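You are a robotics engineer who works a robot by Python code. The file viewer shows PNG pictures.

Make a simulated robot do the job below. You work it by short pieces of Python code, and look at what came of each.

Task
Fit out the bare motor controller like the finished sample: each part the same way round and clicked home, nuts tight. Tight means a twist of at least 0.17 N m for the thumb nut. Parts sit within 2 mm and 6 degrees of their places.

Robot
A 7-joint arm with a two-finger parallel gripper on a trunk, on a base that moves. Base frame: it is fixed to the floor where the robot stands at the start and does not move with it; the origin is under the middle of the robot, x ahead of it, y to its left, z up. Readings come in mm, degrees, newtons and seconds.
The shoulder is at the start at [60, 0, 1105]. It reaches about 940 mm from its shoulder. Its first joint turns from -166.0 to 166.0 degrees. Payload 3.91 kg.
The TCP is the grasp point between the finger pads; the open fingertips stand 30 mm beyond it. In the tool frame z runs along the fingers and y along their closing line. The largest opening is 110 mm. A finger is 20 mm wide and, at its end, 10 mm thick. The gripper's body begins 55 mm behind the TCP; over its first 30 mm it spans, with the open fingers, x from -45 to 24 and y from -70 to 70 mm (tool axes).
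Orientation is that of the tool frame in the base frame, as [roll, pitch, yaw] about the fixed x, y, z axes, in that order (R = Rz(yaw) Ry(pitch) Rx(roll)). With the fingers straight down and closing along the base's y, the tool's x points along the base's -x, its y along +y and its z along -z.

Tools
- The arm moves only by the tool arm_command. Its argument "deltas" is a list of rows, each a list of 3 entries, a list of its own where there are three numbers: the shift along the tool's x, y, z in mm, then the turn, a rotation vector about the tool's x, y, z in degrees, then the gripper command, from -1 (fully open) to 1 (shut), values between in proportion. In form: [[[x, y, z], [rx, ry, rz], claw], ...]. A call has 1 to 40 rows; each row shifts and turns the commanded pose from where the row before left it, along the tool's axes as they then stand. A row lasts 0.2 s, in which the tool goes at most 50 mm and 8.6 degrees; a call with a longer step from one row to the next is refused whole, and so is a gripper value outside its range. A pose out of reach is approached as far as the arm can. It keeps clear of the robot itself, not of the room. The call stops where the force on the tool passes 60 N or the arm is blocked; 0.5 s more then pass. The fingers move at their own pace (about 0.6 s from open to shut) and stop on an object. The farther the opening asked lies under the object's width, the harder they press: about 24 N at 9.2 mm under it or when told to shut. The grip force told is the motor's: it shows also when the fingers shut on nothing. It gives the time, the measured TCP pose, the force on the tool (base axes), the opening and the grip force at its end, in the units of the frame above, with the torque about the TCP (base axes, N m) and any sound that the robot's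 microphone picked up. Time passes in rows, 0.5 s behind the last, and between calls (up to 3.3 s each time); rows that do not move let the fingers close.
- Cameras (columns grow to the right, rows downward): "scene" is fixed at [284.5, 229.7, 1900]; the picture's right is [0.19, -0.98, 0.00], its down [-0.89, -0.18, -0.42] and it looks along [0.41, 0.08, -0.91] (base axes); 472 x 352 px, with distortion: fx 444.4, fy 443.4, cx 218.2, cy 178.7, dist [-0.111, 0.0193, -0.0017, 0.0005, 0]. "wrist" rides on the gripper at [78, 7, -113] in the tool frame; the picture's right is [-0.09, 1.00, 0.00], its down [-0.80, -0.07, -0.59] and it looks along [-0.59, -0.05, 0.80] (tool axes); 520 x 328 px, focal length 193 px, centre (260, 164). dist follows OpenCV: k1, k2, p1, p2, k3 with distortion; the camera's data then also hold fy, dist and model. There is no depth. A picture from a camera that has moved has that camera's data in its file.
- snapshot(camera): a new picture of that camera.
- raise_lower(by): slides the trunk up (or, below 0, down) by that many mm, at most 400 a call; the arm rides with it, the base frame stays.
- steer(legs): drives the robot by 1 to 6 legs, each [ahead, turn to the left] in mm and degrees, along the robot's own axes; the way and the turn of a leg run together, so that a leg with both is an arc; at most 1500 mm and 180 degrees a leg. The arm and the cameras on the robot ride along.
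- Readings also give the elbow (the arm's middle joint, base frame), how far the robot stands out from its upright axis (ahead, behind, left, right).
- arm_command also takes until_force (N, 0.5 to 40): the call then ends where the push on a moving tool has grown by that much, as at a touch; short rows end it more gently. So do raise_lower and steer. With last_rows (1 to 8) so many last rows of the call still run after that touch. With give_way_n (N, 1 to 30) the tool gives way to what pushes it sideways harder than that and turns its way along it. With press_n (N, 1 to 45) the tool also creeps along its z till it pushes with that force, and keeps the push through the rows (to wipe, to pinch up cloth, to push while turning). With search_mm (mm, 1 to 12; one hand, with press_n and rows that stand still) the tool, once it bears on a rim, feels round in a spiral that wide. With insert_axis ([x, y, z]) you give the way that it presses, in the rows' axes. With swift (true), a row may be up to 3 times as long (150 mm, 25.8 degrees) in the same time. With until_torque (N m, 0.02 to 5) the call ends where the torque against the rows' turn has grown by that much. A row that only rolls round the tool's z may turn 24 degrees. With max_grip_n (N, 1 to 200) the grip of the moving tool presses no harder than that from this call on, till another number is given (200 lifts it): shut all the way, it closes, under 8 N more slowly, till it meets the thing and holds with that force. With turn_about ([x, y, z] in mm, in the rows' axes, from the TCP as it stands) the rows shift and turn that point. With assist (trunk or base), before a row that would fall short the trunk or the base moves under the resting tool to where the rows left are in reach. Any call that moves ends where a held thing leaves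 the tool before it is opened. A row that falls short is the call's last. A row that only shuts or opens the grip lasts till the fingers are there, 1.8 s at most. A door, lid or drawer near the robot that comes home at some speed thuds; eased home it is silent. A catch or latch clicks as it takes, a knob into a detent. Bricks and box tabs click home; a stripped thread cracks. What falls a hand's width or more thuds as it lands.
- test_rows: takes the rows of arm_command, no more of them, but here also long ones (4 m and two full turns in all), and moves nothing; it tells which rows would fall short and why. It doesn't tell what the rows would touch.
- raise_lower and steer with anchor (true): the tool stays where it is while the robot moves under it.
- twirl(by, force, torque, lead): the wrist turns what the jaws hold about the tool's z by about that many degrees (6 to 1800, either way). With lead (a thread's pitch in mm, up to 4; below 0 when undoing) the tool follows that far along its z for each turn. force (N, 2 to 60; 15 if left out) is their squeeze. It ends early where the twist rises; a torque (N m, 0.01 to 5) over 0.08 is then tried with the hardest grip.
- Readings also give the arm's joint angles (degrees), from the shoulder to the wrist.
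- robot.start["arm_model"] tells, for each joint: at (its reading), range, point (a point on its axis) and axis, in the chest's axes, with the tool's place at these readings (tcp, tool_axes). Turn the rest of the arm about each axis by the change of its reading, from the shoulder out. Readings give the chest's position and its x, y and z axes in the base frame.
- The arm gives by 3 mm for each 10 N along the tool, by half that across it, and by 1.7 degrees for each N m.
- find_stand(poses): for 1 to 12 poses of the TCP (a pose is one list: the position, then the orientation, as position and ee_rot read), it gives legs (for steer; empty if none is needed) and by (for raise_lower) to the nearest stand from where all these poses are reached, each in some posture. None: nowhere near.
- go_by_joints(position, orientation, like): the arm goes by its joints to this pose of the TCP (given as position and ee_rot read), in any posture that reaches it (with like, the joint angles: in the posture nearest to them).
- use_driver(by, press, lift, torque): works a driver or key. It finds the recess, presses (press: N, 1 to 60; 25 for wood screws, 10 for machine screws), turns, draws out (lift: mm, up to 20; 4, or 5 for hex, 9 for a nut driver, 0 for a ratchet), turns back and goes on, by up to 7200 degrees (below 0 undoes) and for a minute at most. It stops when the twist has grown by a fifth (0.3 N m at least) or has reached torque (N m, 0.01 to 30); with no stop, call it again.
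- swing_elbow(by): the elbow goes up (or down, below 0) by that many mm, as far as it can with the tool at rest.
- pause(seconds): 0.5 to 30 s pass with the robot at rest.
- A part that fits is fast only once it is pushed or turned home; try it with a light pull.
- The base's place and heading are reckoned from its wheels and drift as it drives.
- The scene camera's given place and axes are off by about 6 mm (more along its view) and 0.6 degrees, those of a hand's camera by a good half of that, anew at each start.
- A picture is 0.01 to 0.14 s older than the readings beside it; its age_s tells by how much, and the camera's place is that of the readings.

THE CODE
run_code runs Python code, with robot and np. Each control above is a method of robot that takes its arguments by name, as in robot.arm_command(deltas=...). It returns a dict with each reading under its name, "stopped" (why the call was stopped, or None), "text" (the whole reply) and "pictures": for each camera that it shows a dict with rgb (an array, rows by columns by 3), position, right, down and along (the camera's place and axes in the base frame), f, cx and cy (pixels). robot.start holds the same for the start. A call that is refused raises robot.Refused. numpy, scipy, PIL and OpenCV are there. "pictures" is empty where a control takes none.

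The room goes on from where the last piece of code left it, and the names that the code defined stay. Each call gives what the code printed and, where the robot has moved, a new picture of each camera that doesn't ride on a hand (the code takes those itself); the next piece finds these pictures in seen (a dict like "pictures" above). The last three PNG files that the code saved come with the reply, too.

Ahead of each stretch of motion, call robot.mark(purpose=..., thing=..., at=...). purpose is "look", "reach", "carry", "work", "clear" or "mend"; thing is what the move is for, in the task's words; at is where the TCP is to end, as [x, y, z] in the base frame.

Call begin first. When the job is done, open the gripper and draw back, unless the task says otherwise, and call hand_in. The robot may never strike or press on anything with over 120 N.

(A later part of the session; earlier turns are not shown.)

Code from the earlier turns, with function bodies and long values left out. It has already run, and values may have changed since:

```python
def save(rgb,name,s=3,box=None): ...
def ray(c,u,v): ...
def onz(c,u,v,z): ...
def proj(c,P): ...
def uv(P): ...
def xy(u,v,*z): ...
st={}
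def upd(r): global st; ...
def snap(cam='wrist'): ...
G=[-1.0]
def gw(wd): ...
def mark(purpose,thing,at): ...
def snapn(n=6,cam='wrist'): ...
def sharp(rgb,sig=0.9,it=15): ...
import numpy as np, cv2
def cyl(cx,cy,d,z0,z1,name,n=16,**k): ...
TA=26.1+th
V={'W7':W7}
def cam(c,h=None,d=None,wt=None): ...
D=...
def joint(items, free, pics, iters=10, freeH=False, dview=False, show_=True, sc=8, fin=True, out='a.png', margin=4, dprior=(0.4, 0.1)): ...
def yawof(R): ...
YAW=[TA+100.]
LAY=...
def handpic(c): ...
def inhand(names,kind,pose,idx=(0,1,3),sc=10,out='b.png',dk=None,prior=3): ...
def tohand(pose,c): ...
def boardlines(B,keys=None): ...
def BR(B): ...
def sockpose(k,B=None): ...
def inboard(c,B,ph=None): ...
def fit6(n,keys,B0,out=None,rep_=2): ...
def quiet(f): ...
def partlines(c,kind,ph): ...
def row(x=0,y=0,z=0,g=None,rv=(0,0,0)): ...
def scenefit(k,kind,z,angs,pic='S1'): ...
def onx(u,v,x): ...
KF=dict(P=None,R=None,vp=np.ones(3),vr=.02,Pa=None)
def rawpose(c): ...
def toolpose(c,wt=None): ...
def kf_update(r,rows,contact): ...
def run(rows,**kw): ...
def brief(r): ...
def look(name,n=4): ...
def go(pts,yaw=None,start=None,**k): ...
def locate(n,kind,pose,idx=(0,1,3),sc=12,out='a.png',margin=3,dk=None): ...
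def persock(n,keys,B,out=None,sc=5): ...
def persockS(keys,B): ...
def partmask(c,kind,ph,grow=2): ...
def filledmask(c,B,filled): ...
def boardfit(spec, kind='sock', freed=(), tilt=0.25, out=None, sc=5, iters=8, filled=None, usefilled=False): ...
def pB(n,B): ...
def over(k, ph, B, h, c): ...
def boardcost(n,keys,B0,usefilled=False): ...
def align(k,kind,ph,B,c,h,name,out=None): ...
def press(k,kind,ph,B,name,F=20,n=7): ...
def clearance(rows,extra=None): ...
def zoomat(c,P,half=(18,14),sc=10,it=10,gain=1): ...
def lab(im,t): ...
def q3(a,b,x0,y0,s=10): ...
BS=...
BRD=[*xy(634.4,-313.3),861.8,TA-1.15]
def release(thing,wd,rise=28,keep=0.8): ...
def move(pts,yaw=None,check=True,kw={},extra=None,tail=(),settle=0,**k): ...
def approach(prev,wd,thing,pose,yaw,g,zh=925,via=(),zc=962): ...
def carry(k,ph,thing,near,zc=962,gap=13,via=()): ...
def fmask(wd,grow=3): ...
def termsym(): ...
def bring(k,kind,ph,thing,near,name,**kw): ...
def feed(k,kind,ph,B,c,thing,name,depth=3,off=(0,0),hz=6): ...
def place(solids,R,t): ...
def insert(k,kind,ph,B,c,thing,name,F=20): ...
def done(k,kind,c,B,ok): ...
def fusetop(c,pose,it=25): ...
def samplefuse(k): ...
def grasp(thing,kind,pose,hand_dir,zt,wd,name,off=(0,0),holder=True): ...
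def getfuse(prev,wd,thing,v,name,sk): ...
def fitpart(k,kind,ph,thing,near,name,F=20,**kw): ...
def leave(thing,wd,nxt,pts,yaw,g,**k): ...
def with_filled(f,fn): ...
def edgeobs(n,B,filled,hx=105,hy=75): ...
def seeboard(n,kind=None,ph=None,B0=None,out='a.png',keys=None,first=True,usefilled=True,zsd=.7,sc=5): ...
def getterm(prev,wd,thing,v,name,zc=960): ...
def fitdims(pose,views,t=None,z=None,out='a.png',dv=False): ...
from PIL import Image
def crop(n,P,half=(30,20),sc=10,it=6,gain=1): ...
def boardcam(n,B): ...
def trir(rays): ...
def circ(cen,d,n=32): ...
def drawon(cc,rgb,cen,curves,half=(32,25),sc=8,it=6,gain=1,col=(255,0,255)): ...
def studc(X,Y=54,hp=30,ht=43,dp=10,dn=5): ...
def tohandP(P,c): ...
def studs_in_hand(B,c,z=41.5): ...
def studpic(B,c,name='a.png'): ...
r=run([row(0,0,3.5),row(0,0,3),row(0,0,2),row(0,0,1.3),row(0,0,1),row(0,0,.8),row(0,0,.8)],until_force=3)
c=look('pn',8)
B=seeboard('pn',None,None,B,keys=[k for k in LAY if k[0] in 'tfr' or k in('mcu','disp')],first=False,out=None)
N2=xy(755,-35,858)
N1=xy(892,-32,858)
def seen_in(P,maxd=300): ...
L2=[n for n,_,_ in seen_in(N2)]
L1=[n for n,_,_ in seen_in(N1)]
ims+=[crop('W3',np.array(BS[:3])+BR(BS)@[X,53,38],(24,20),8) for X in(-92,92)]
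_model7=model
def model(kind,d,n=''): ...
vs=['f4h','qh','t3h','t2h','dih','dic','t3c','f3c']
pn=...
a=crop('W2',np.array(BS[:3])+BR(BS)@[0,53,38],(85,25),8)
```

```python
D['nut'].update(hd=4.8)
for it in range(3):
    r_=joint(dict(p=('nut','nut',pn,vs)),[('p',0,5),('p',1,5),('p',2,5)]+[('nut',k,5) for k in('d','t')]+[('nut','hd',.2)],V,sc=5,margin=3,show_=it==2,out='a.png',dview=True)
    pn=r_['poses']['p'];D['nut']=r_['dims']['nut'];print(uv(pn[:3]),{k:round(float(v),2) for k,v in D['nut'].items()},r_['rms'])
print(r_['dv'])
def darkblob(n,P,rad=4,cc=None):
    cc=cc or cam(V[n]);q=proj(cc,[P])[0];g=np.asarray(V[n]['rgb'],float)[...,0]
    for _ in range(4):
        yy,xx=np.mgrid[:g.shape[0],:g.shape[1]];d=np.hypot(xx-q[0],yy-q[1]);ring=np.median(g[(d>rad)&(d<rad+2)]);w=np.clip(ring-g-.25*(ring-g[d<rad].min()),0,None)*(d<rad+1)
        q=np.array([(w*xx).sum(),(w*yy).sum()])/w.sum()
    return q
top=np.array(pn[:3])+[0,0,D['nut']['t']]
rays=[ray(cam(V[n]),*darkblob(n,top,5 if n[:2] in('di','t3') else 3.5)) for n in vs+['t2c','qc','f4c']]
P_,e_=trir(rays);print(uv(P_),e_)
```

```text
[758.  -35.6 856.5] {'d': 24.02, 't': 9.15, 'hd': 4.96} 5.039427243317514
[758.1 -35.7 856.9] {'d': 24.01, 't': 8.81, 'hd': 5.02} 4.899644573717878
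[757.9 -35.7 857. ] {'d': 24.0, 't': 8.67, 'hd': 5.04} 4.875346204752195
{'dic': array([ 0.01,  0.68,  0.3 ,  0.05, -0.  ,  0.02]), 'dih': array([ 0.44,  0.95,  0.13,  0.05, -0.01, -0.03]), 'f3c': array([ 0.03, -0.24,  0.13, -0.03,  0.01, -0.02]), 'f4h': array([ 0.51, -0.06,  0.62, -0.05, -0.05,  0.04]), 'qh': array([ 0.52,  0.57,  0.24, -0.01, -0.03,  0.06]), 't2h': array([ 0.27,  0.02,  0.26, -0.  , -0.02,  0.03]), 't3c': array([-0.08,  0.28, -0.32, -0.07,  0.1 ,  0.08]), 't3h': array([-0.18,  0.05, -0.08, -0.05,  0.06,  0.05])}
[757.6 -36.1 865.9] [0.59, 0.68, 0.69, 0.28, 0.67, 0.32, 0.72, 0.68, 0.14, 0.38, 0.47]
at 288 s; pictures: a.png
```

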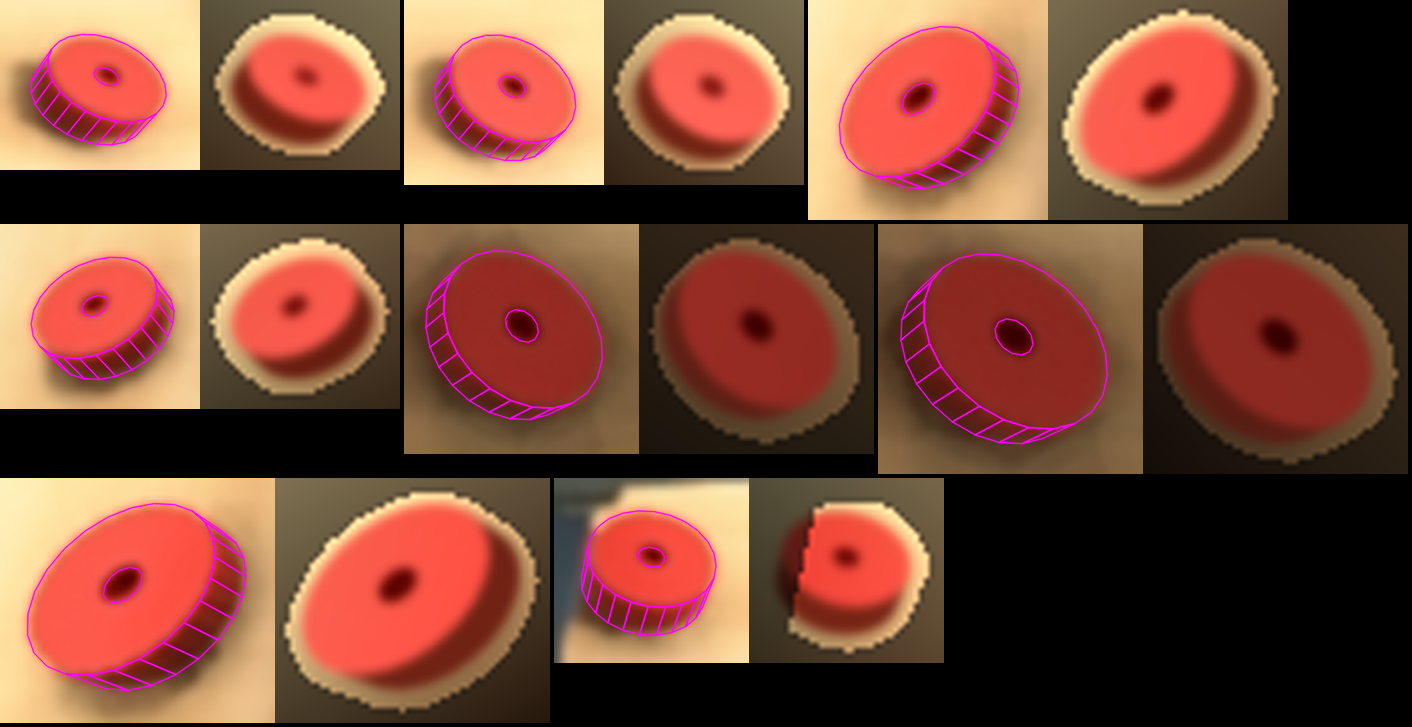

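```python
BRD[:]=[*(.5*np.array(BRD[:2])+.5*np.array(B[:2])),862.1,.5*BRD[3]+.5*B[3]]
D['nut'].update(d=24,t=8.5,hd=5)
pn=[*xy(757.8,-35.8),857.2,TA]
T=np.array([pn[0],pn[1],910])
mark('clear','fan plate',KF['P']+[0,0,28])
r=run([row(g=gw(50))]);brief(r)
c=look('po',4);save(c['rgb'][::-1,::-1],'b.png',4,(90,120,430,300))
mark('reach','thumb nut',T-[0,0,23]);p_=KF['P']
r=move([np.r_[p_[:2],964],np.r_[T[:2],958],T],TA,g=gw(44),blend=[18,34],rspan=(.1,.9),gspan=(.3,1),settle=2)
c=look('n1h',6);save(c['rgb'][::-1,::-1],'w.png',3,(70,100,450,328))
pn=locate('n1h','nut',pn,idx=(0,1),out='a.png')
```

```text
t 288.9 uv [ 689.3 -313.2  927.7] yaw -0.8 F [0.1, -0.6, -0.6] M [0.02, 0.01, 0.0] w 50.2 gf 0.0 inn [ 0.3  0.4 -0.2] [-0.1 -0.1  0.3] | stop: None | heard: []
t 291.5 uv [758.6 -37.1 910.3] yaw -0.1 F [0.1, -0.4, -0.2] M [-0.03, -0.01, 0.0] w 44.0 gf 0.1 inn [ 1.8 -1.2  0.4] [-0.  -0.2  0.1] | stop: None | heard: []
located nut [757.8 -36.  857.2] ang 0.0 sd [0.06, 0.06] rms 6.5
at 291 s; pictures: scene, b.png, w.png, a.png
```

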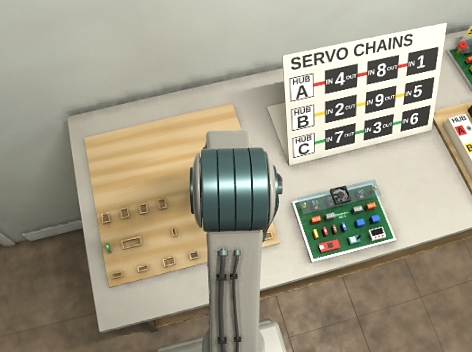

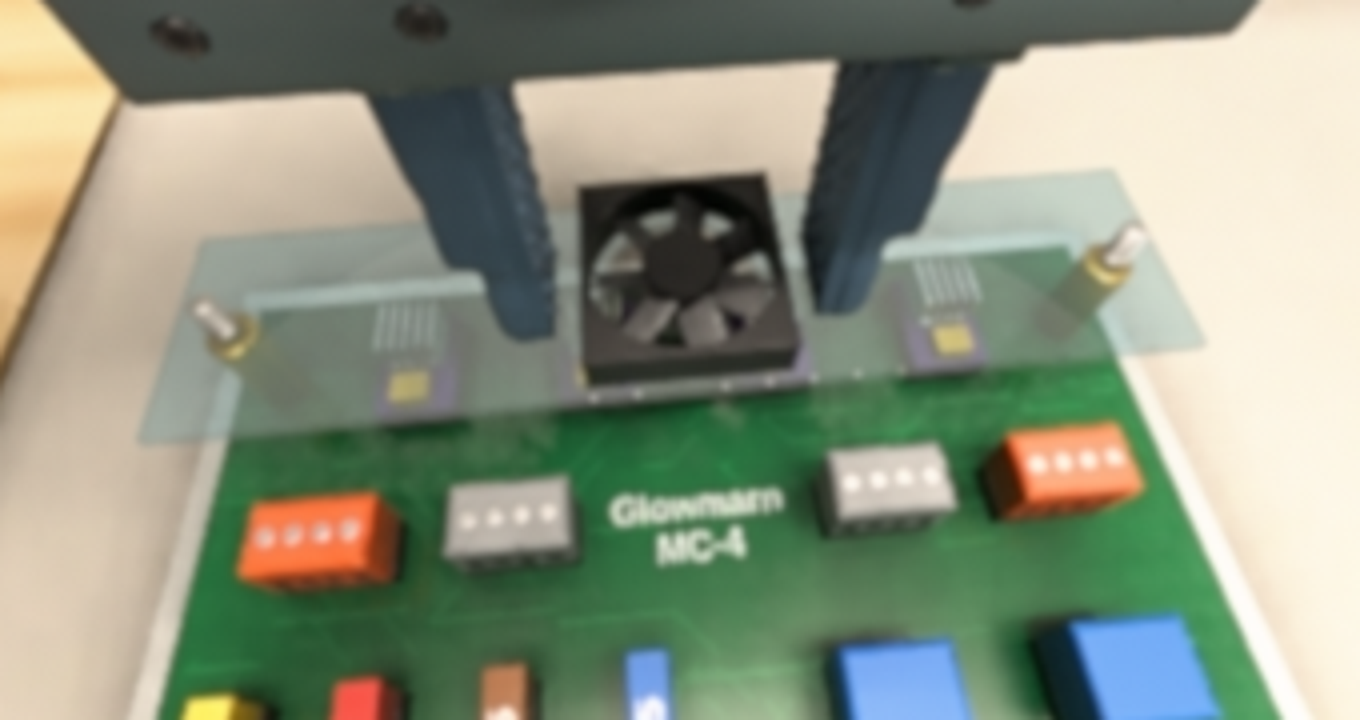

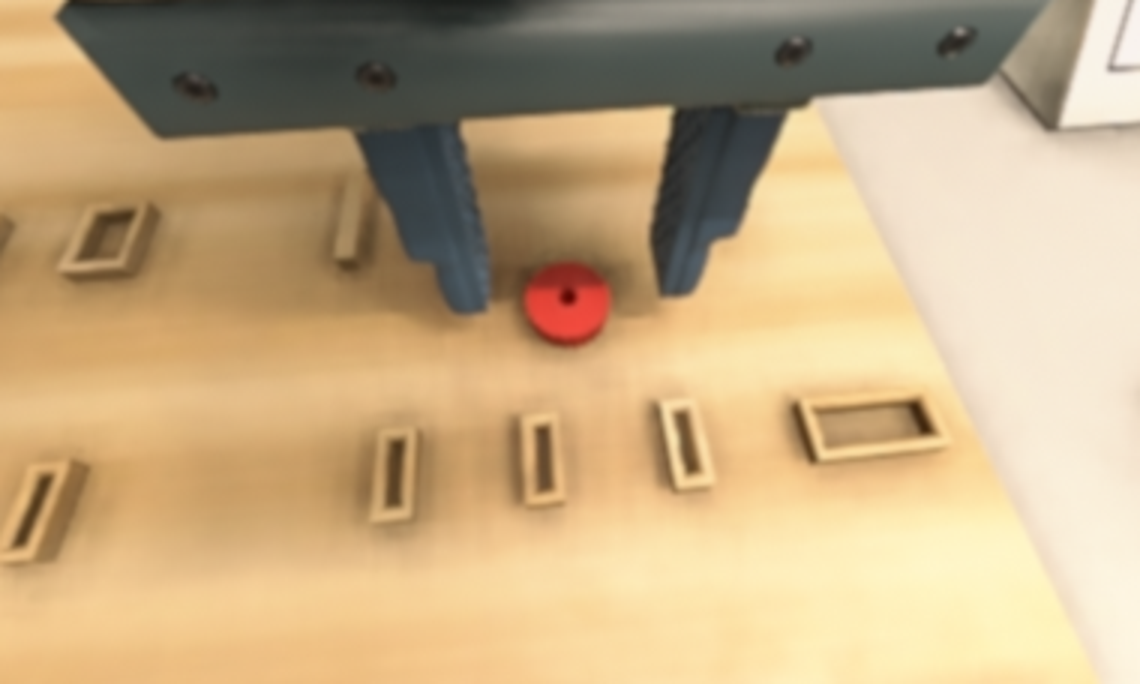

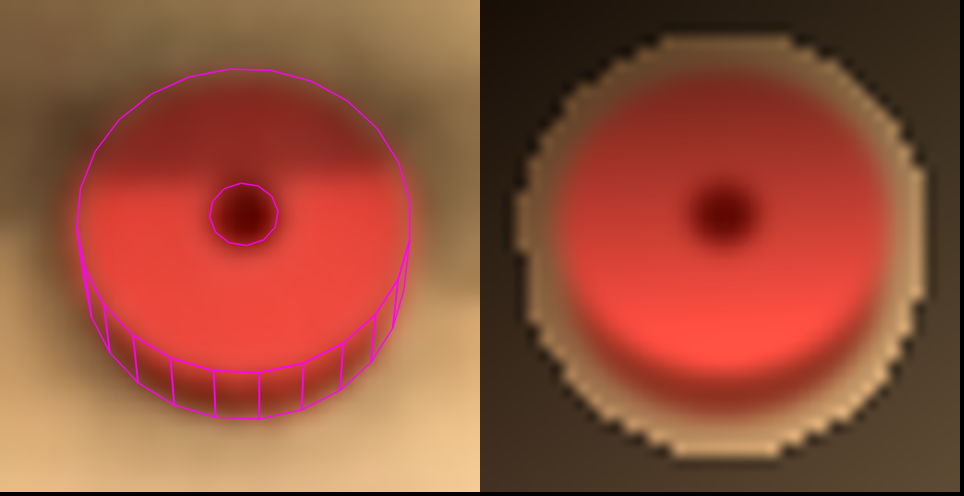

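```python
ph,p0=grasp('thumb nut','nut',pn,0,0,35,'n1c',holder=False);print(ph)
hc=cam(handpic(V['n1c']));q=darkblob('n1c',[0,0,ph[2]+8.5],5,cc=hc);print(q,onz(hc,q[0],q[1],ph[2]+8.5))
save(sharp(V['n1c']['rgb'],it=6)[::-1,::-1],'w.png',6,(170,140,350,260))
```

```text
t 292.7 uv [758.1 -36.1 887.2] yaw -0.0 F [0.0, -0.1, 0.0] M [0.02, -0.02, 0.01] w 22.8 gf 23.4 inn [0.6 0.2 0.1] [-0.1 -0.1  0.1] | stop: None | heard: []
predicted in hand [-3.000e-01  3.000e-02 -3.005e+01  4.000e-02]
in hand ['n1c'] [-1.000e-02 -0.000e+00 -3.005e+01  0.000e+00] [0.06] 7.1
[np.float64(-0.005208229041278286), np.float64(-0.0), np.float64(-30.049563918759684), 0]
[258.88814956 143.88719899] [  0.7573499   -0.26938448 -21.54956392]
at 293 s; pictures: scene, b.png, w.png
```

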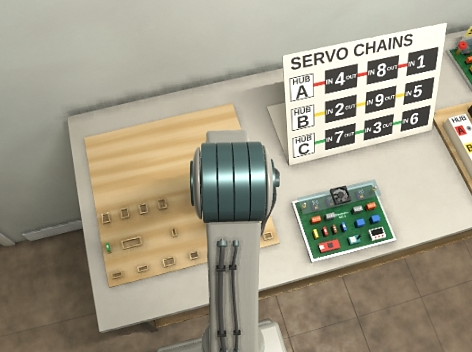

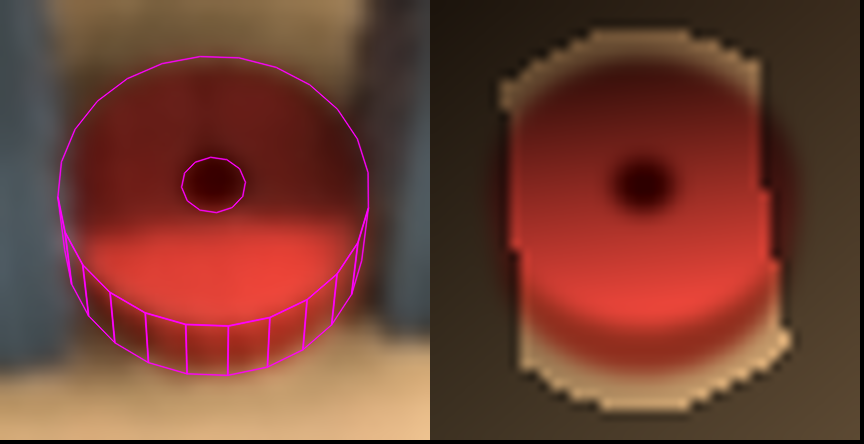

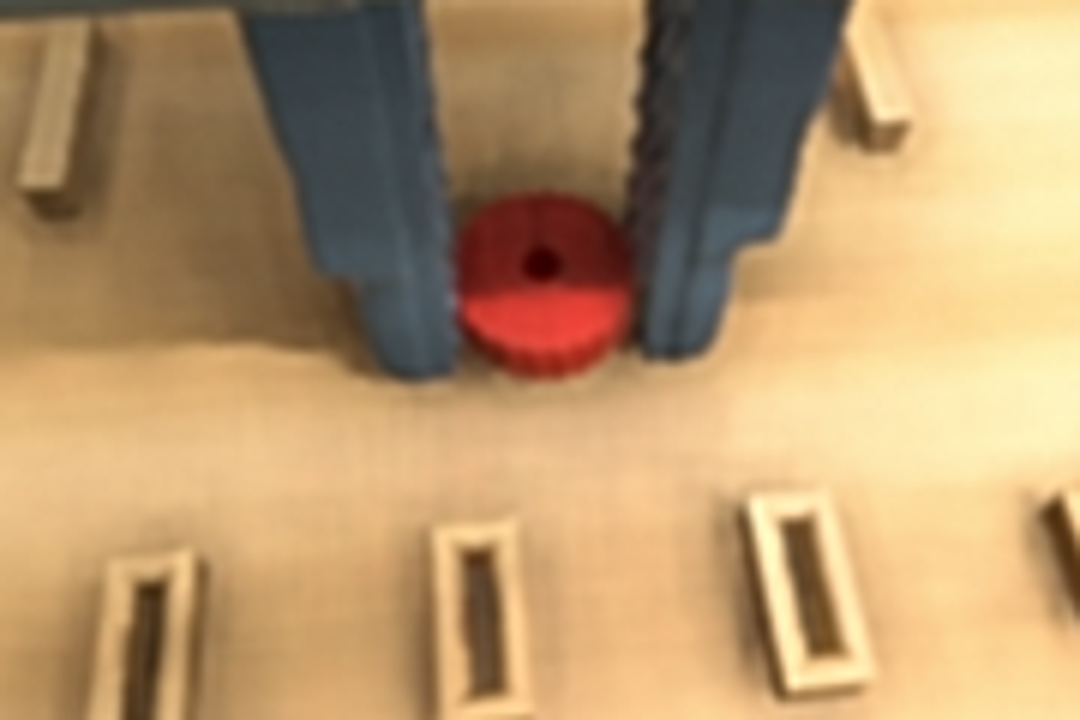

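```python
def studP(X,B=None,z=41.5):
    B=BRD if B is None else B;return np.array(B[:3])+BR(B)@np.array([X,54,z])
Sp=studP(-92);T=Sp+[0,0,33.6+25];p_=KF['P'];print(uv(T))
mark('carry','thumb nut',Sp+[0,0,31])
r=move([np.r_[p_[:2],T[2]+3],np.r_[T[:2]*.85+p_[:2]*.15,T[2]+3],T],TA-1,blend=[34,30],settle=3)
c=look('n1b',8);save(sharp(c['rgb'],it=4)[::-1,::-1],'w.png',4,(130,120,430,328))
KEYS=[k for k in LAY if k[0] in 'tfr' or k in('mcu','disp')]
B=seeboard('n1b',None,None,keys=KEYS,out='b.png')
S=studs_in_hand(B,c);print(np.round(S,2));s_=S[0];hc=cam(handpic(c))
cur=[circ(s_,5),circ(s_-[0,0,12.5],10),circ(s_-[0,0,41.5],10),circ([0,0,-21.55],24),circ([0,0,-21.55],5)]
Image.fromarray(np.hstack([drawon(hc,c['rgb'],s_+[0,0,5],cur,half=(22,36),sc=14),drawon(hc,c['rgb'],s_+[0,0,5],[],half=(22,36),sc=14,it=3)])).save('a.png')
```

```text
[ 690.5 -221.6  962.2]
t 295.0 uv [ 689.9 -221.7  961.7] yaw -1.1 F [0.2, -0.3, 0.2] M [0.0, -0.02, -0.01] w 22.8 gf 24.6 inn [-0.9 -0.6 -0.9] [-0.3  0.2  0.2] | stop: None | heard: []
n1b board [ 635.12 -313.05  861.98] ang -1.2 tilt [ 0.06 -0.1 ]
   edges 18 rms 0.28 ['t1', 't2', 't3', 't4', 'f1', 'f2', 'f3', 'f4', 'r1', 'r2'] (array([-92.29,  52.97,  99.79]), 'yaw', np.float64(0.12), 'lean', array([-0.22, -0.12]))
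[[   1.15   -0.52  -58.29]
 [   0.75 -184.52  -57.58]]
at 295 s; pictures: scene, w.png, b.png, a.png
```

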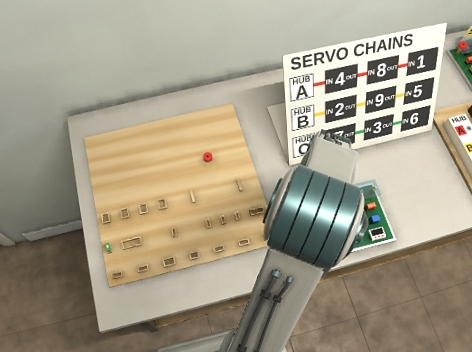

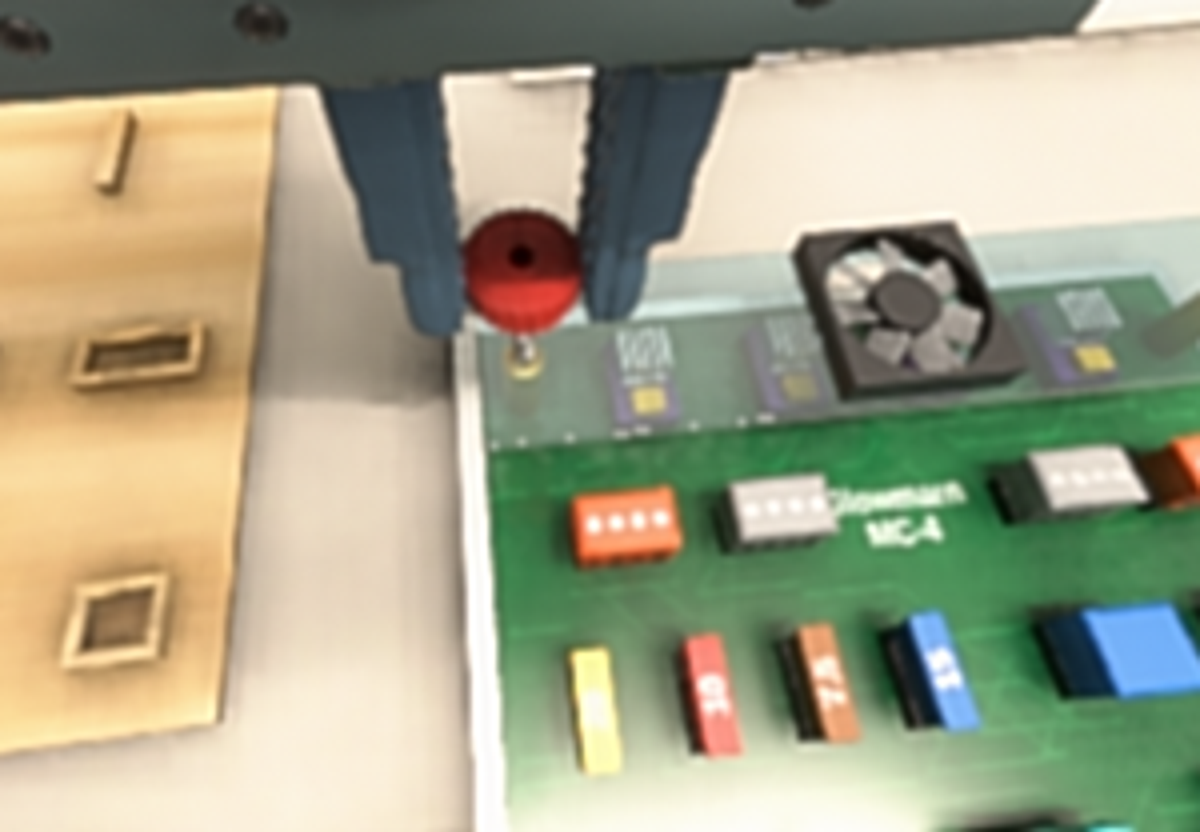

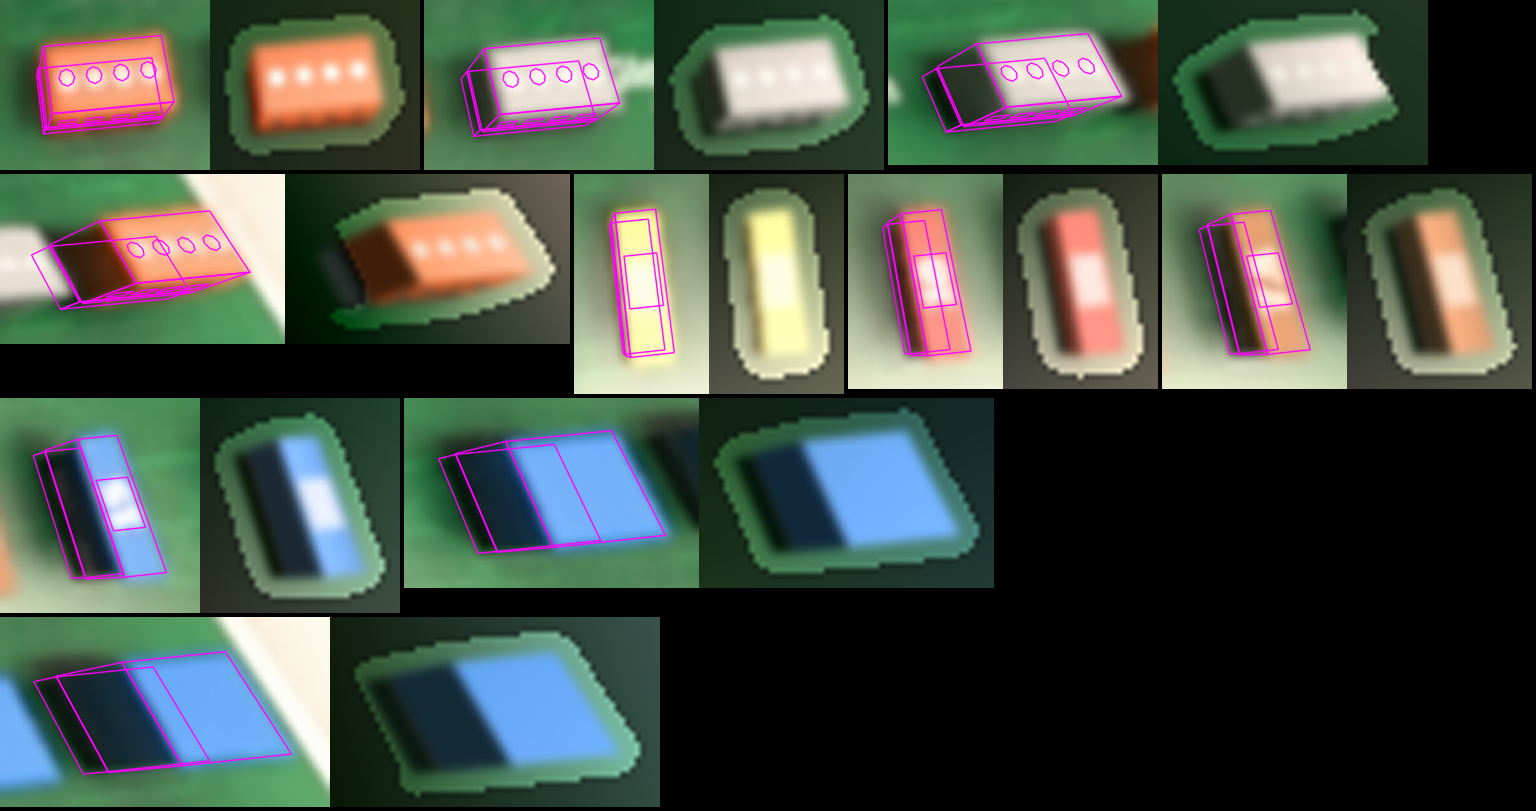

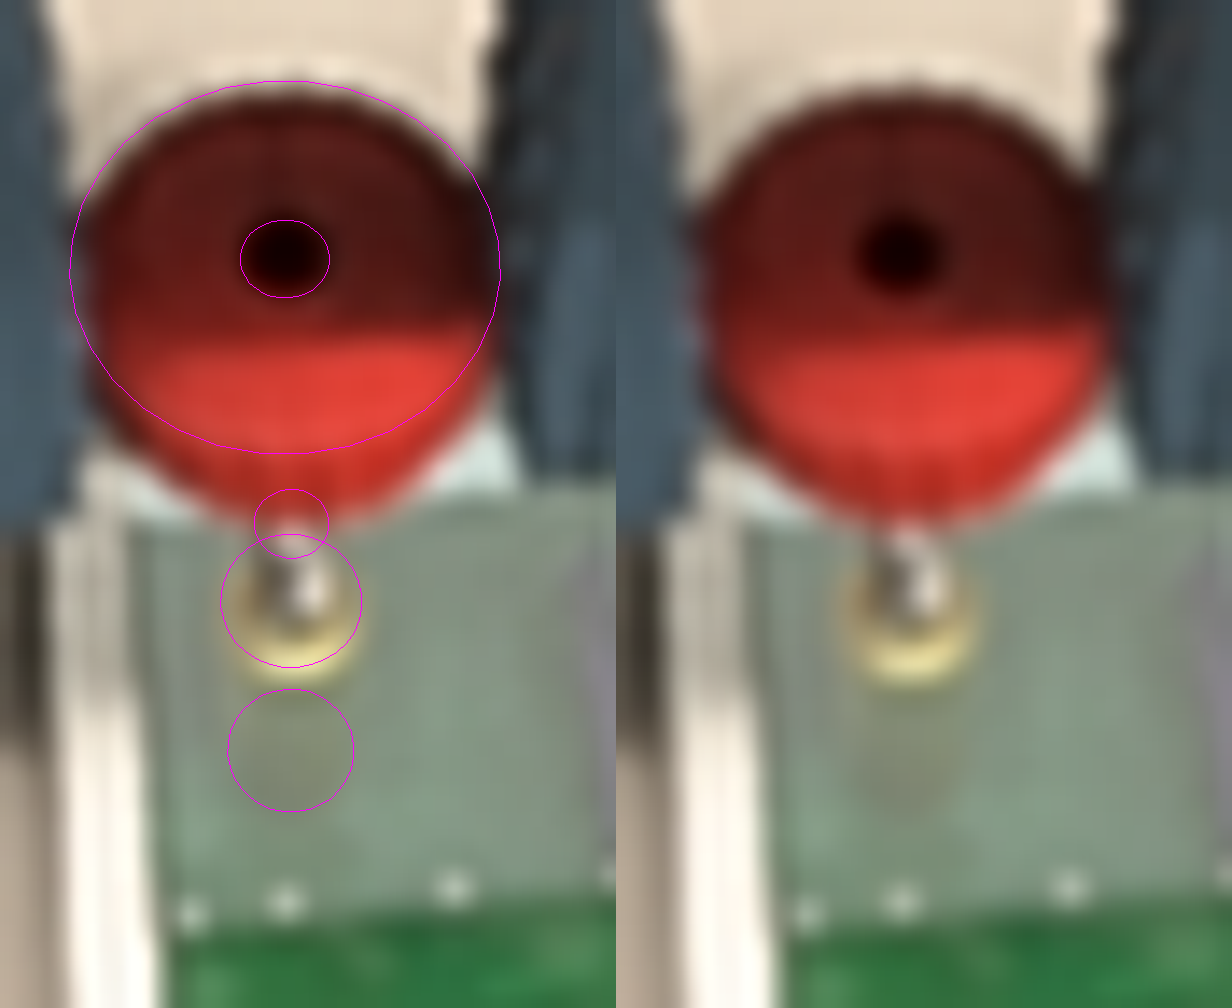

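```python
r=run([row(-.3,-.4,8),row(-.15,-.25,8),row(0,0,4.5),row(0,0,1.5)]);brief(r)
c=look('n1m',6);B=seeboard('n1m',None,None,B,keys=KEYS,first=False,out=None)
S=studs_in_hand(B,c);s_=S[0];print(np.round(s_,2))
ex,ey=s_[0]-.55-.15,s_[1]-.1;print(ex,ey)
assert abs(ex)<1.2 and abs(ey)<1.2
k_=.7
r=run([row(-k_*ex,k_*ey,1.2)]+[row(0,0,1.3)]*8,until_force=3);brief(r)
c=look('n1n',6);B=seeboard('n1n',None,None,B,keys=KEYS,first=False,out=None)
S=studs_in_hand(B,c);s_=S[0];print(np.round(s_,2));print(st['text'][:200])
save(sharp(c['rgb'],it=4)[::-1,::-1],'w.png',7,(190,140,330,250))
```

```text
t 296.1 uv [ 690.5 -222.2  939.6] yaw -1.1 F [0.5, -0.1, 0.3] M [-0.01, 0.0, -0.01] w 22.8 gf 24.2 inn [ 0.3  0.5 -0.1] [-0.2  0.1  0.1] | stop: None | heard: []
n1m board [ 635.03 -313.24  861.42] ang -1.23 tilt [ 0.04 -0.08]
   edges 16 rms 0.31 ['t1', 't2', 't3', 't4', 'f1', 'f2', 'f3', 'f4', 'r1', 'r2'] (array([-92.09,  53.57,  78.3 ]), 'yaw', np.float64(0.13), 'lean', array([-0.26, -0.14]))
[  0.53  -0.26 -36.8 ]
-0.17366774037054442 -0.36268074842241105
t 298.2 uv [ 690.6 -221.8  930.8] yaw -1.1 F [-0.5, -0.4, 0.4] M [0.01, 0.01, 0.02] w 22.8 gf 24.7 inn [-0.2  1.3  2.7] [-0.1  0.1  0.1] | stop: stopped in row 8: the force on the tool changed by as much as was asked; the commanded pose now lies on the row's line, as far along as the tool got | heard: []
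n1n board [ 634.52 -312.84  861.9 ] ang -1.25 tilt [ 0.03 -0.07]
   edges 16 rms 0.34 ['t1', 't2', 't3', 't4', 'f1', 'f2', 'f3', 'f4', 'r1', 'r2'] (array([-92.19,  54.08,  68.96]), 'yaw', np.float64(0.14), 'lean', array([-0.27, -0.15]))
[-1.000e-02 -3.200e-01 -2.746e+01]
clock: 298.2
position: [718.1, 98.6, 930.2]
ee_rot: [179.7, -0.1, -155.6]
force: [-0.5, -0.4, 0.4]
moment: [0.01, 0.01, 0.02]
gripper_width: 22.8
finger_force: 24.7
joint angles: [38.2, 31.8, 0.0, 115
at 298 s; pictures: scene, w.png
```

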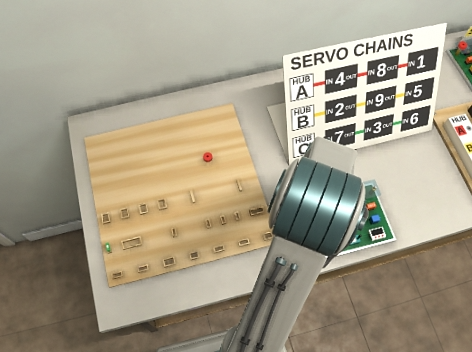

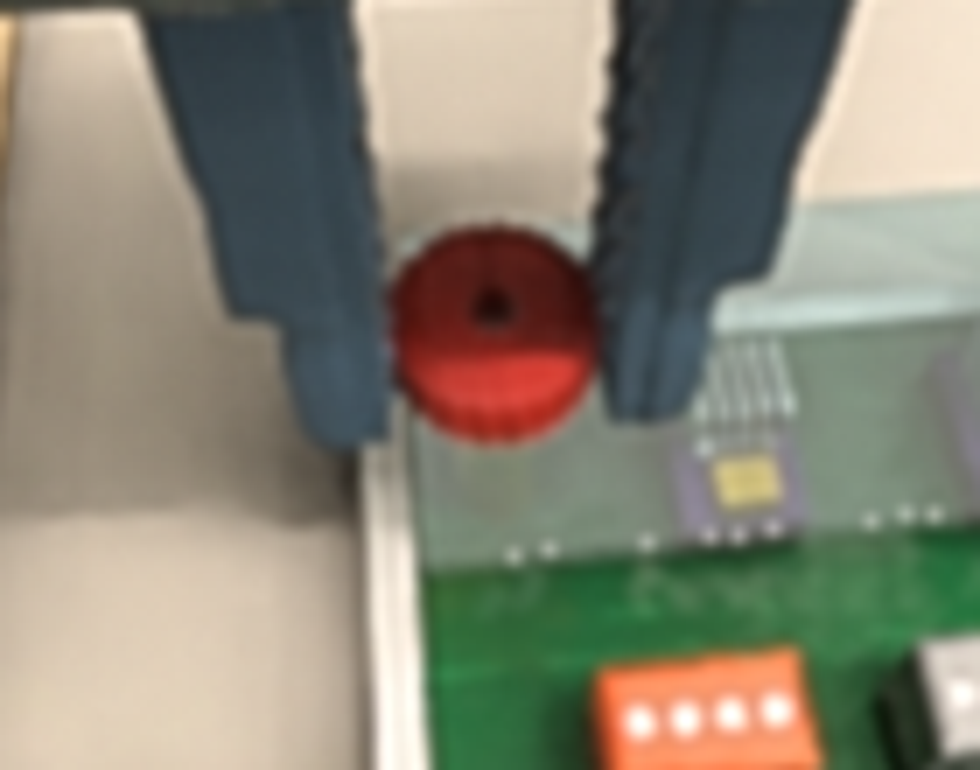

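```python
def reseed(r,g=None):
    upd(r);c_=snapn(1);p_,R_=rawpose(c_)
    print('raw',uv(p_),round(yawof(R_)-TA,1));return p_,R_
KF0=dict(KF)
mark('work','thumb nut',KF['P']-[0,0,3])
r=robot.twirl(by=720,force=15,torque=.25,lead=.8);print(r['text']);upd(r)
```

```text
clock: 334.4
position: [718.1, 98.2, 929.9]
ee_rot: [-179.6, -0.2, 24.2]
force: [-0.3, 0.9, -0.3]
mean force: [-0.17, 0.04, 0.02]
moment: [0.0, 0.0, 0.0]
gripper_width: 36.6
finger_force: 0.1
joint angles: [4.1, 40.2, -43.6, 115.5, 42.6, 41.6, 106.5]
elbow: [532.5, 271.4, 1380.0]
trunk travel left (down, up): [-551.0, 59.0]
robot x, y, heading: [219.6, 173.0, 25.2]
stands out: [519.0, 250.0, 258.0, 337.0]
chest position: [222.9, 172.6, 1106.2]
chest axes: [[0.9036, 0.4283, -0.0001], [-0.4283, 0.9036, 0.0], [0.0001, 0.0, 1.0]]
fingers rolled: 720.0
strokes: 5
at 334 s; pictures: scene
```

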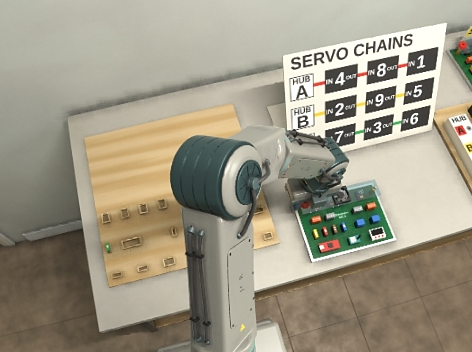

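```python
def reseed(r,Pexp=None,vexp=.5,yaw=None):
    upd(r);c_=snap();c_['tcp']=np.array(r['position'],float);c_['rot']=np.array(r['ee_rot'],float);pm_,Rm=rawpose(c_)
    P=pm_ if Pexp is None else pm_+(np.array(Pexp)-pm_)*(.45/(.45+vexp))
    KF.update(P=P,R=Rm,vp=np.ones(3)*(.45 if Pexp is None else .45*vexp/(.45+vexp)),vr=.03,Pa=P.copy(),Ra=Rm)
    y=yawof(Rm);YAW[0]=y+360*np.round(((YAW[0] if yaw is None else yaw)-y)/360);G[0]=gw(r['gripper_width'])
    print('pose',uv(P),'raw',uv(pm_),'yaw',round(YAW[0]-TA,1))
reseed(r,KF0['P']-[0,0,1.6],yaw=TA-180)
c=look('n1t',8);save(sharp(c['rgb'],it=4)[::-1,::-1],'w.png',4,(100,100,430,328))
hc=cam(handpic(c))
q=inhand(['n1t'],'nut',[0,0,-30.05,0],idx=(0,1,2),out='b.png')
```

```text
pose [ 690.2 -222.3  929.5] raw [ 689.8 -222.8  929.8] yaw -181.4
in hand ['n1t'] [  2.04  -0.09 -33.2    0.  ] [0.32, 0.08, 0.56] 7.0
at 334 s; pictures: w.png, b.png
```

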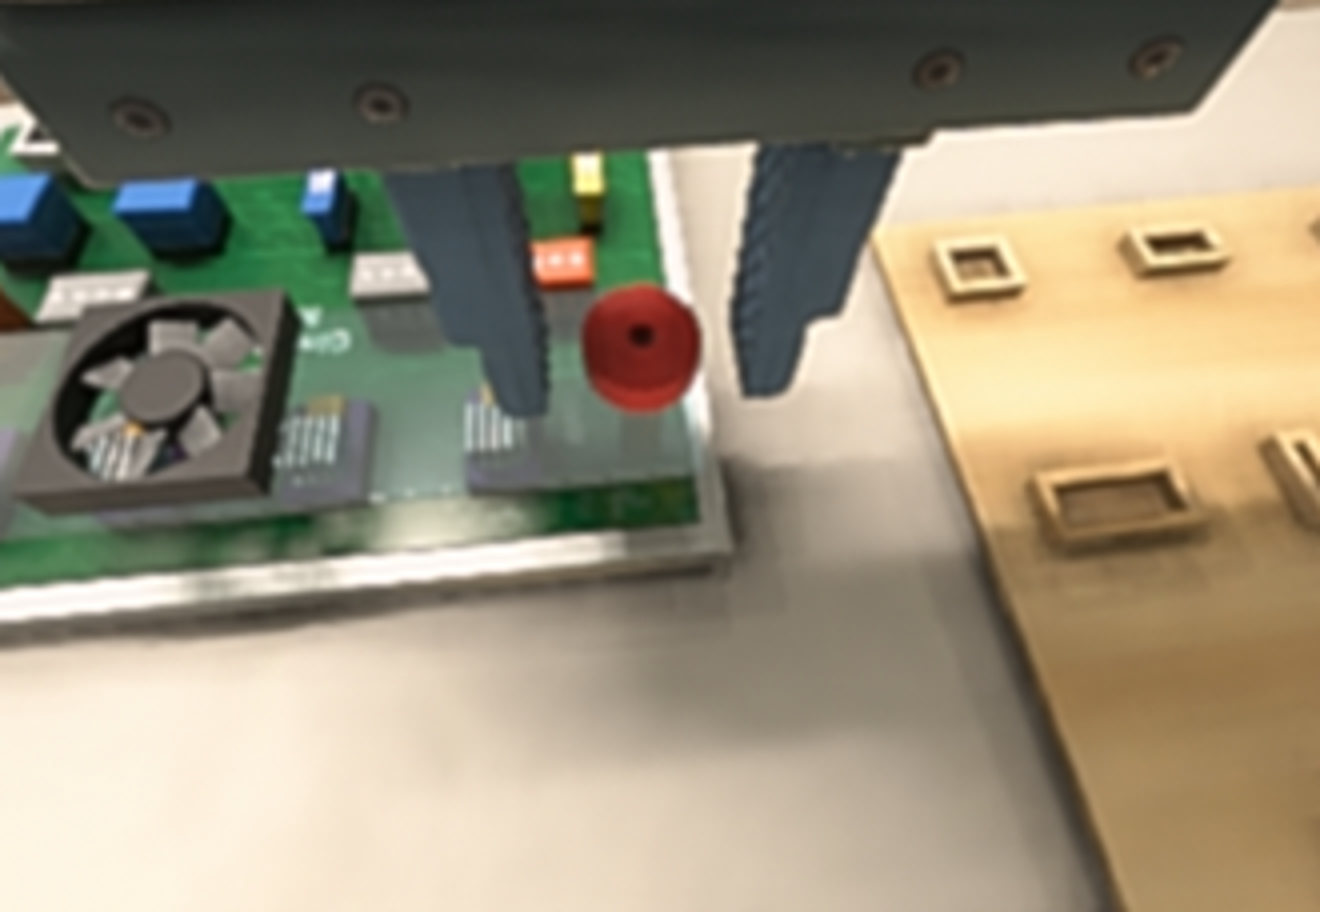

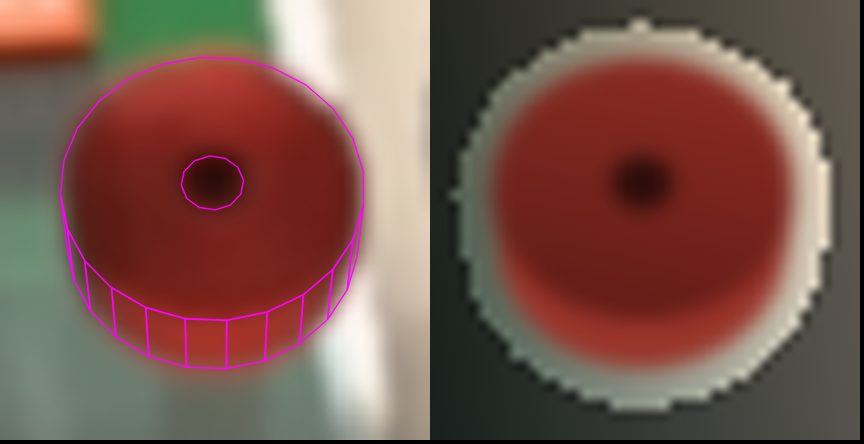

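```python
B=seeboard('n1t',None,None,keys=KEYS,out=None);print(np.round(studs_in_hand(B,c)[0],2))
KF0=dict(KF)
r=robot.twirl(by=1080,force=15,torque=.25,lead=.8);print(r['text']);upd(r)
```

```text
n1t board [ 635.76 -313.11  862.87] ang -1.19 tilt [0.02 0.18]
   edges 29 rms 0.43 ['t1', 't2', 't3', 't4', 'f1', 'f4', 'r1', 'r2'] (array([-92.1 ,  52.57,  66.31]), 'yaw', np.float64(-180.17), 'lean', array([-0.15,  0.13]))
[ -1.38   0.16 -24.82]
clock: 384.6
position: [717.0, 97.4, 928.3]
ee_rot: [-179.5, 0.1, -9.0]
force: [-0.7, -0.2, -0.5]
mean force: [0.13, 0.12, 0.21]
moment: [-0.03, -0.03, -0.04]
gripper_width: 35.5
finger_force: 0.0
joint angles: [-0.3, 43.6, -50.1, 115.4, 49.1, 45.2, 134.6]
elbow: [540.9, 294.0, 1364.7]
trunk travel left (down, up): [-551.0, 59.0]
robot x, y, heading: [219.6, 173.0, 25.2]
stands out: [502.0, 250.0, 258.0, 356.0]
chest position: [222.9, 172.6, 1106.2]
chest axes: [[0.9036, 0.4283, -0.0001], [-0.4283, 0.9036, 0.0], [0.0001, 0.0, 1.0]]
fingers rolled: 746.0
strokes: 6
stopped: the twist at the wrist rose to the torque asked for
at 385 s; pictures: scene
```

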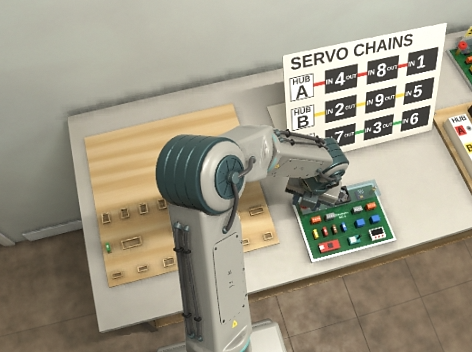

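```python
reseed(r,KF0['P']-[0,0,1.65],yaw=TA-215)
c=look('n1u',8);save(sharp(c['rgb'],it=4)[::-1,::-1],'w.png',4,(100,100,430,328))
q=inhand(['n1u'],'nut',[0,0,-30.05,0],idx=(1,2),out='b.png')
B=seeboard('n1u',None,None,keys=KEYS,out='a.png');print(np.round(studs_in_hand(B,c)[0],2))
```

```text
pose [ 689.5 -222.6  928.4] raw [ 688.9 -222.8  928.8] yaw -214.5
in hand ['n1u'] [  0.     0.36 -29.84   0.  ] [0.04, 0.07] 6.4
n1u board [ 634.27 -313.46  862.95] ang -1.05 tilt [ 0.27 -0.31]
   edges 8 rms 0.46 ['t2', 't3', 't4', 'f2', 'f3', 'f4', 'r1', 'r2', 'mcu', 'radio', 'disp'] (array([-91.54,  53.91,  65.65]), 'yaw', np.float64(-213.44), 'lean', array([-0.76, -0.07]))
[ -0.03  -0.18 -24.15]
at 385 s; pictures: w.png, b.png, a.png
```

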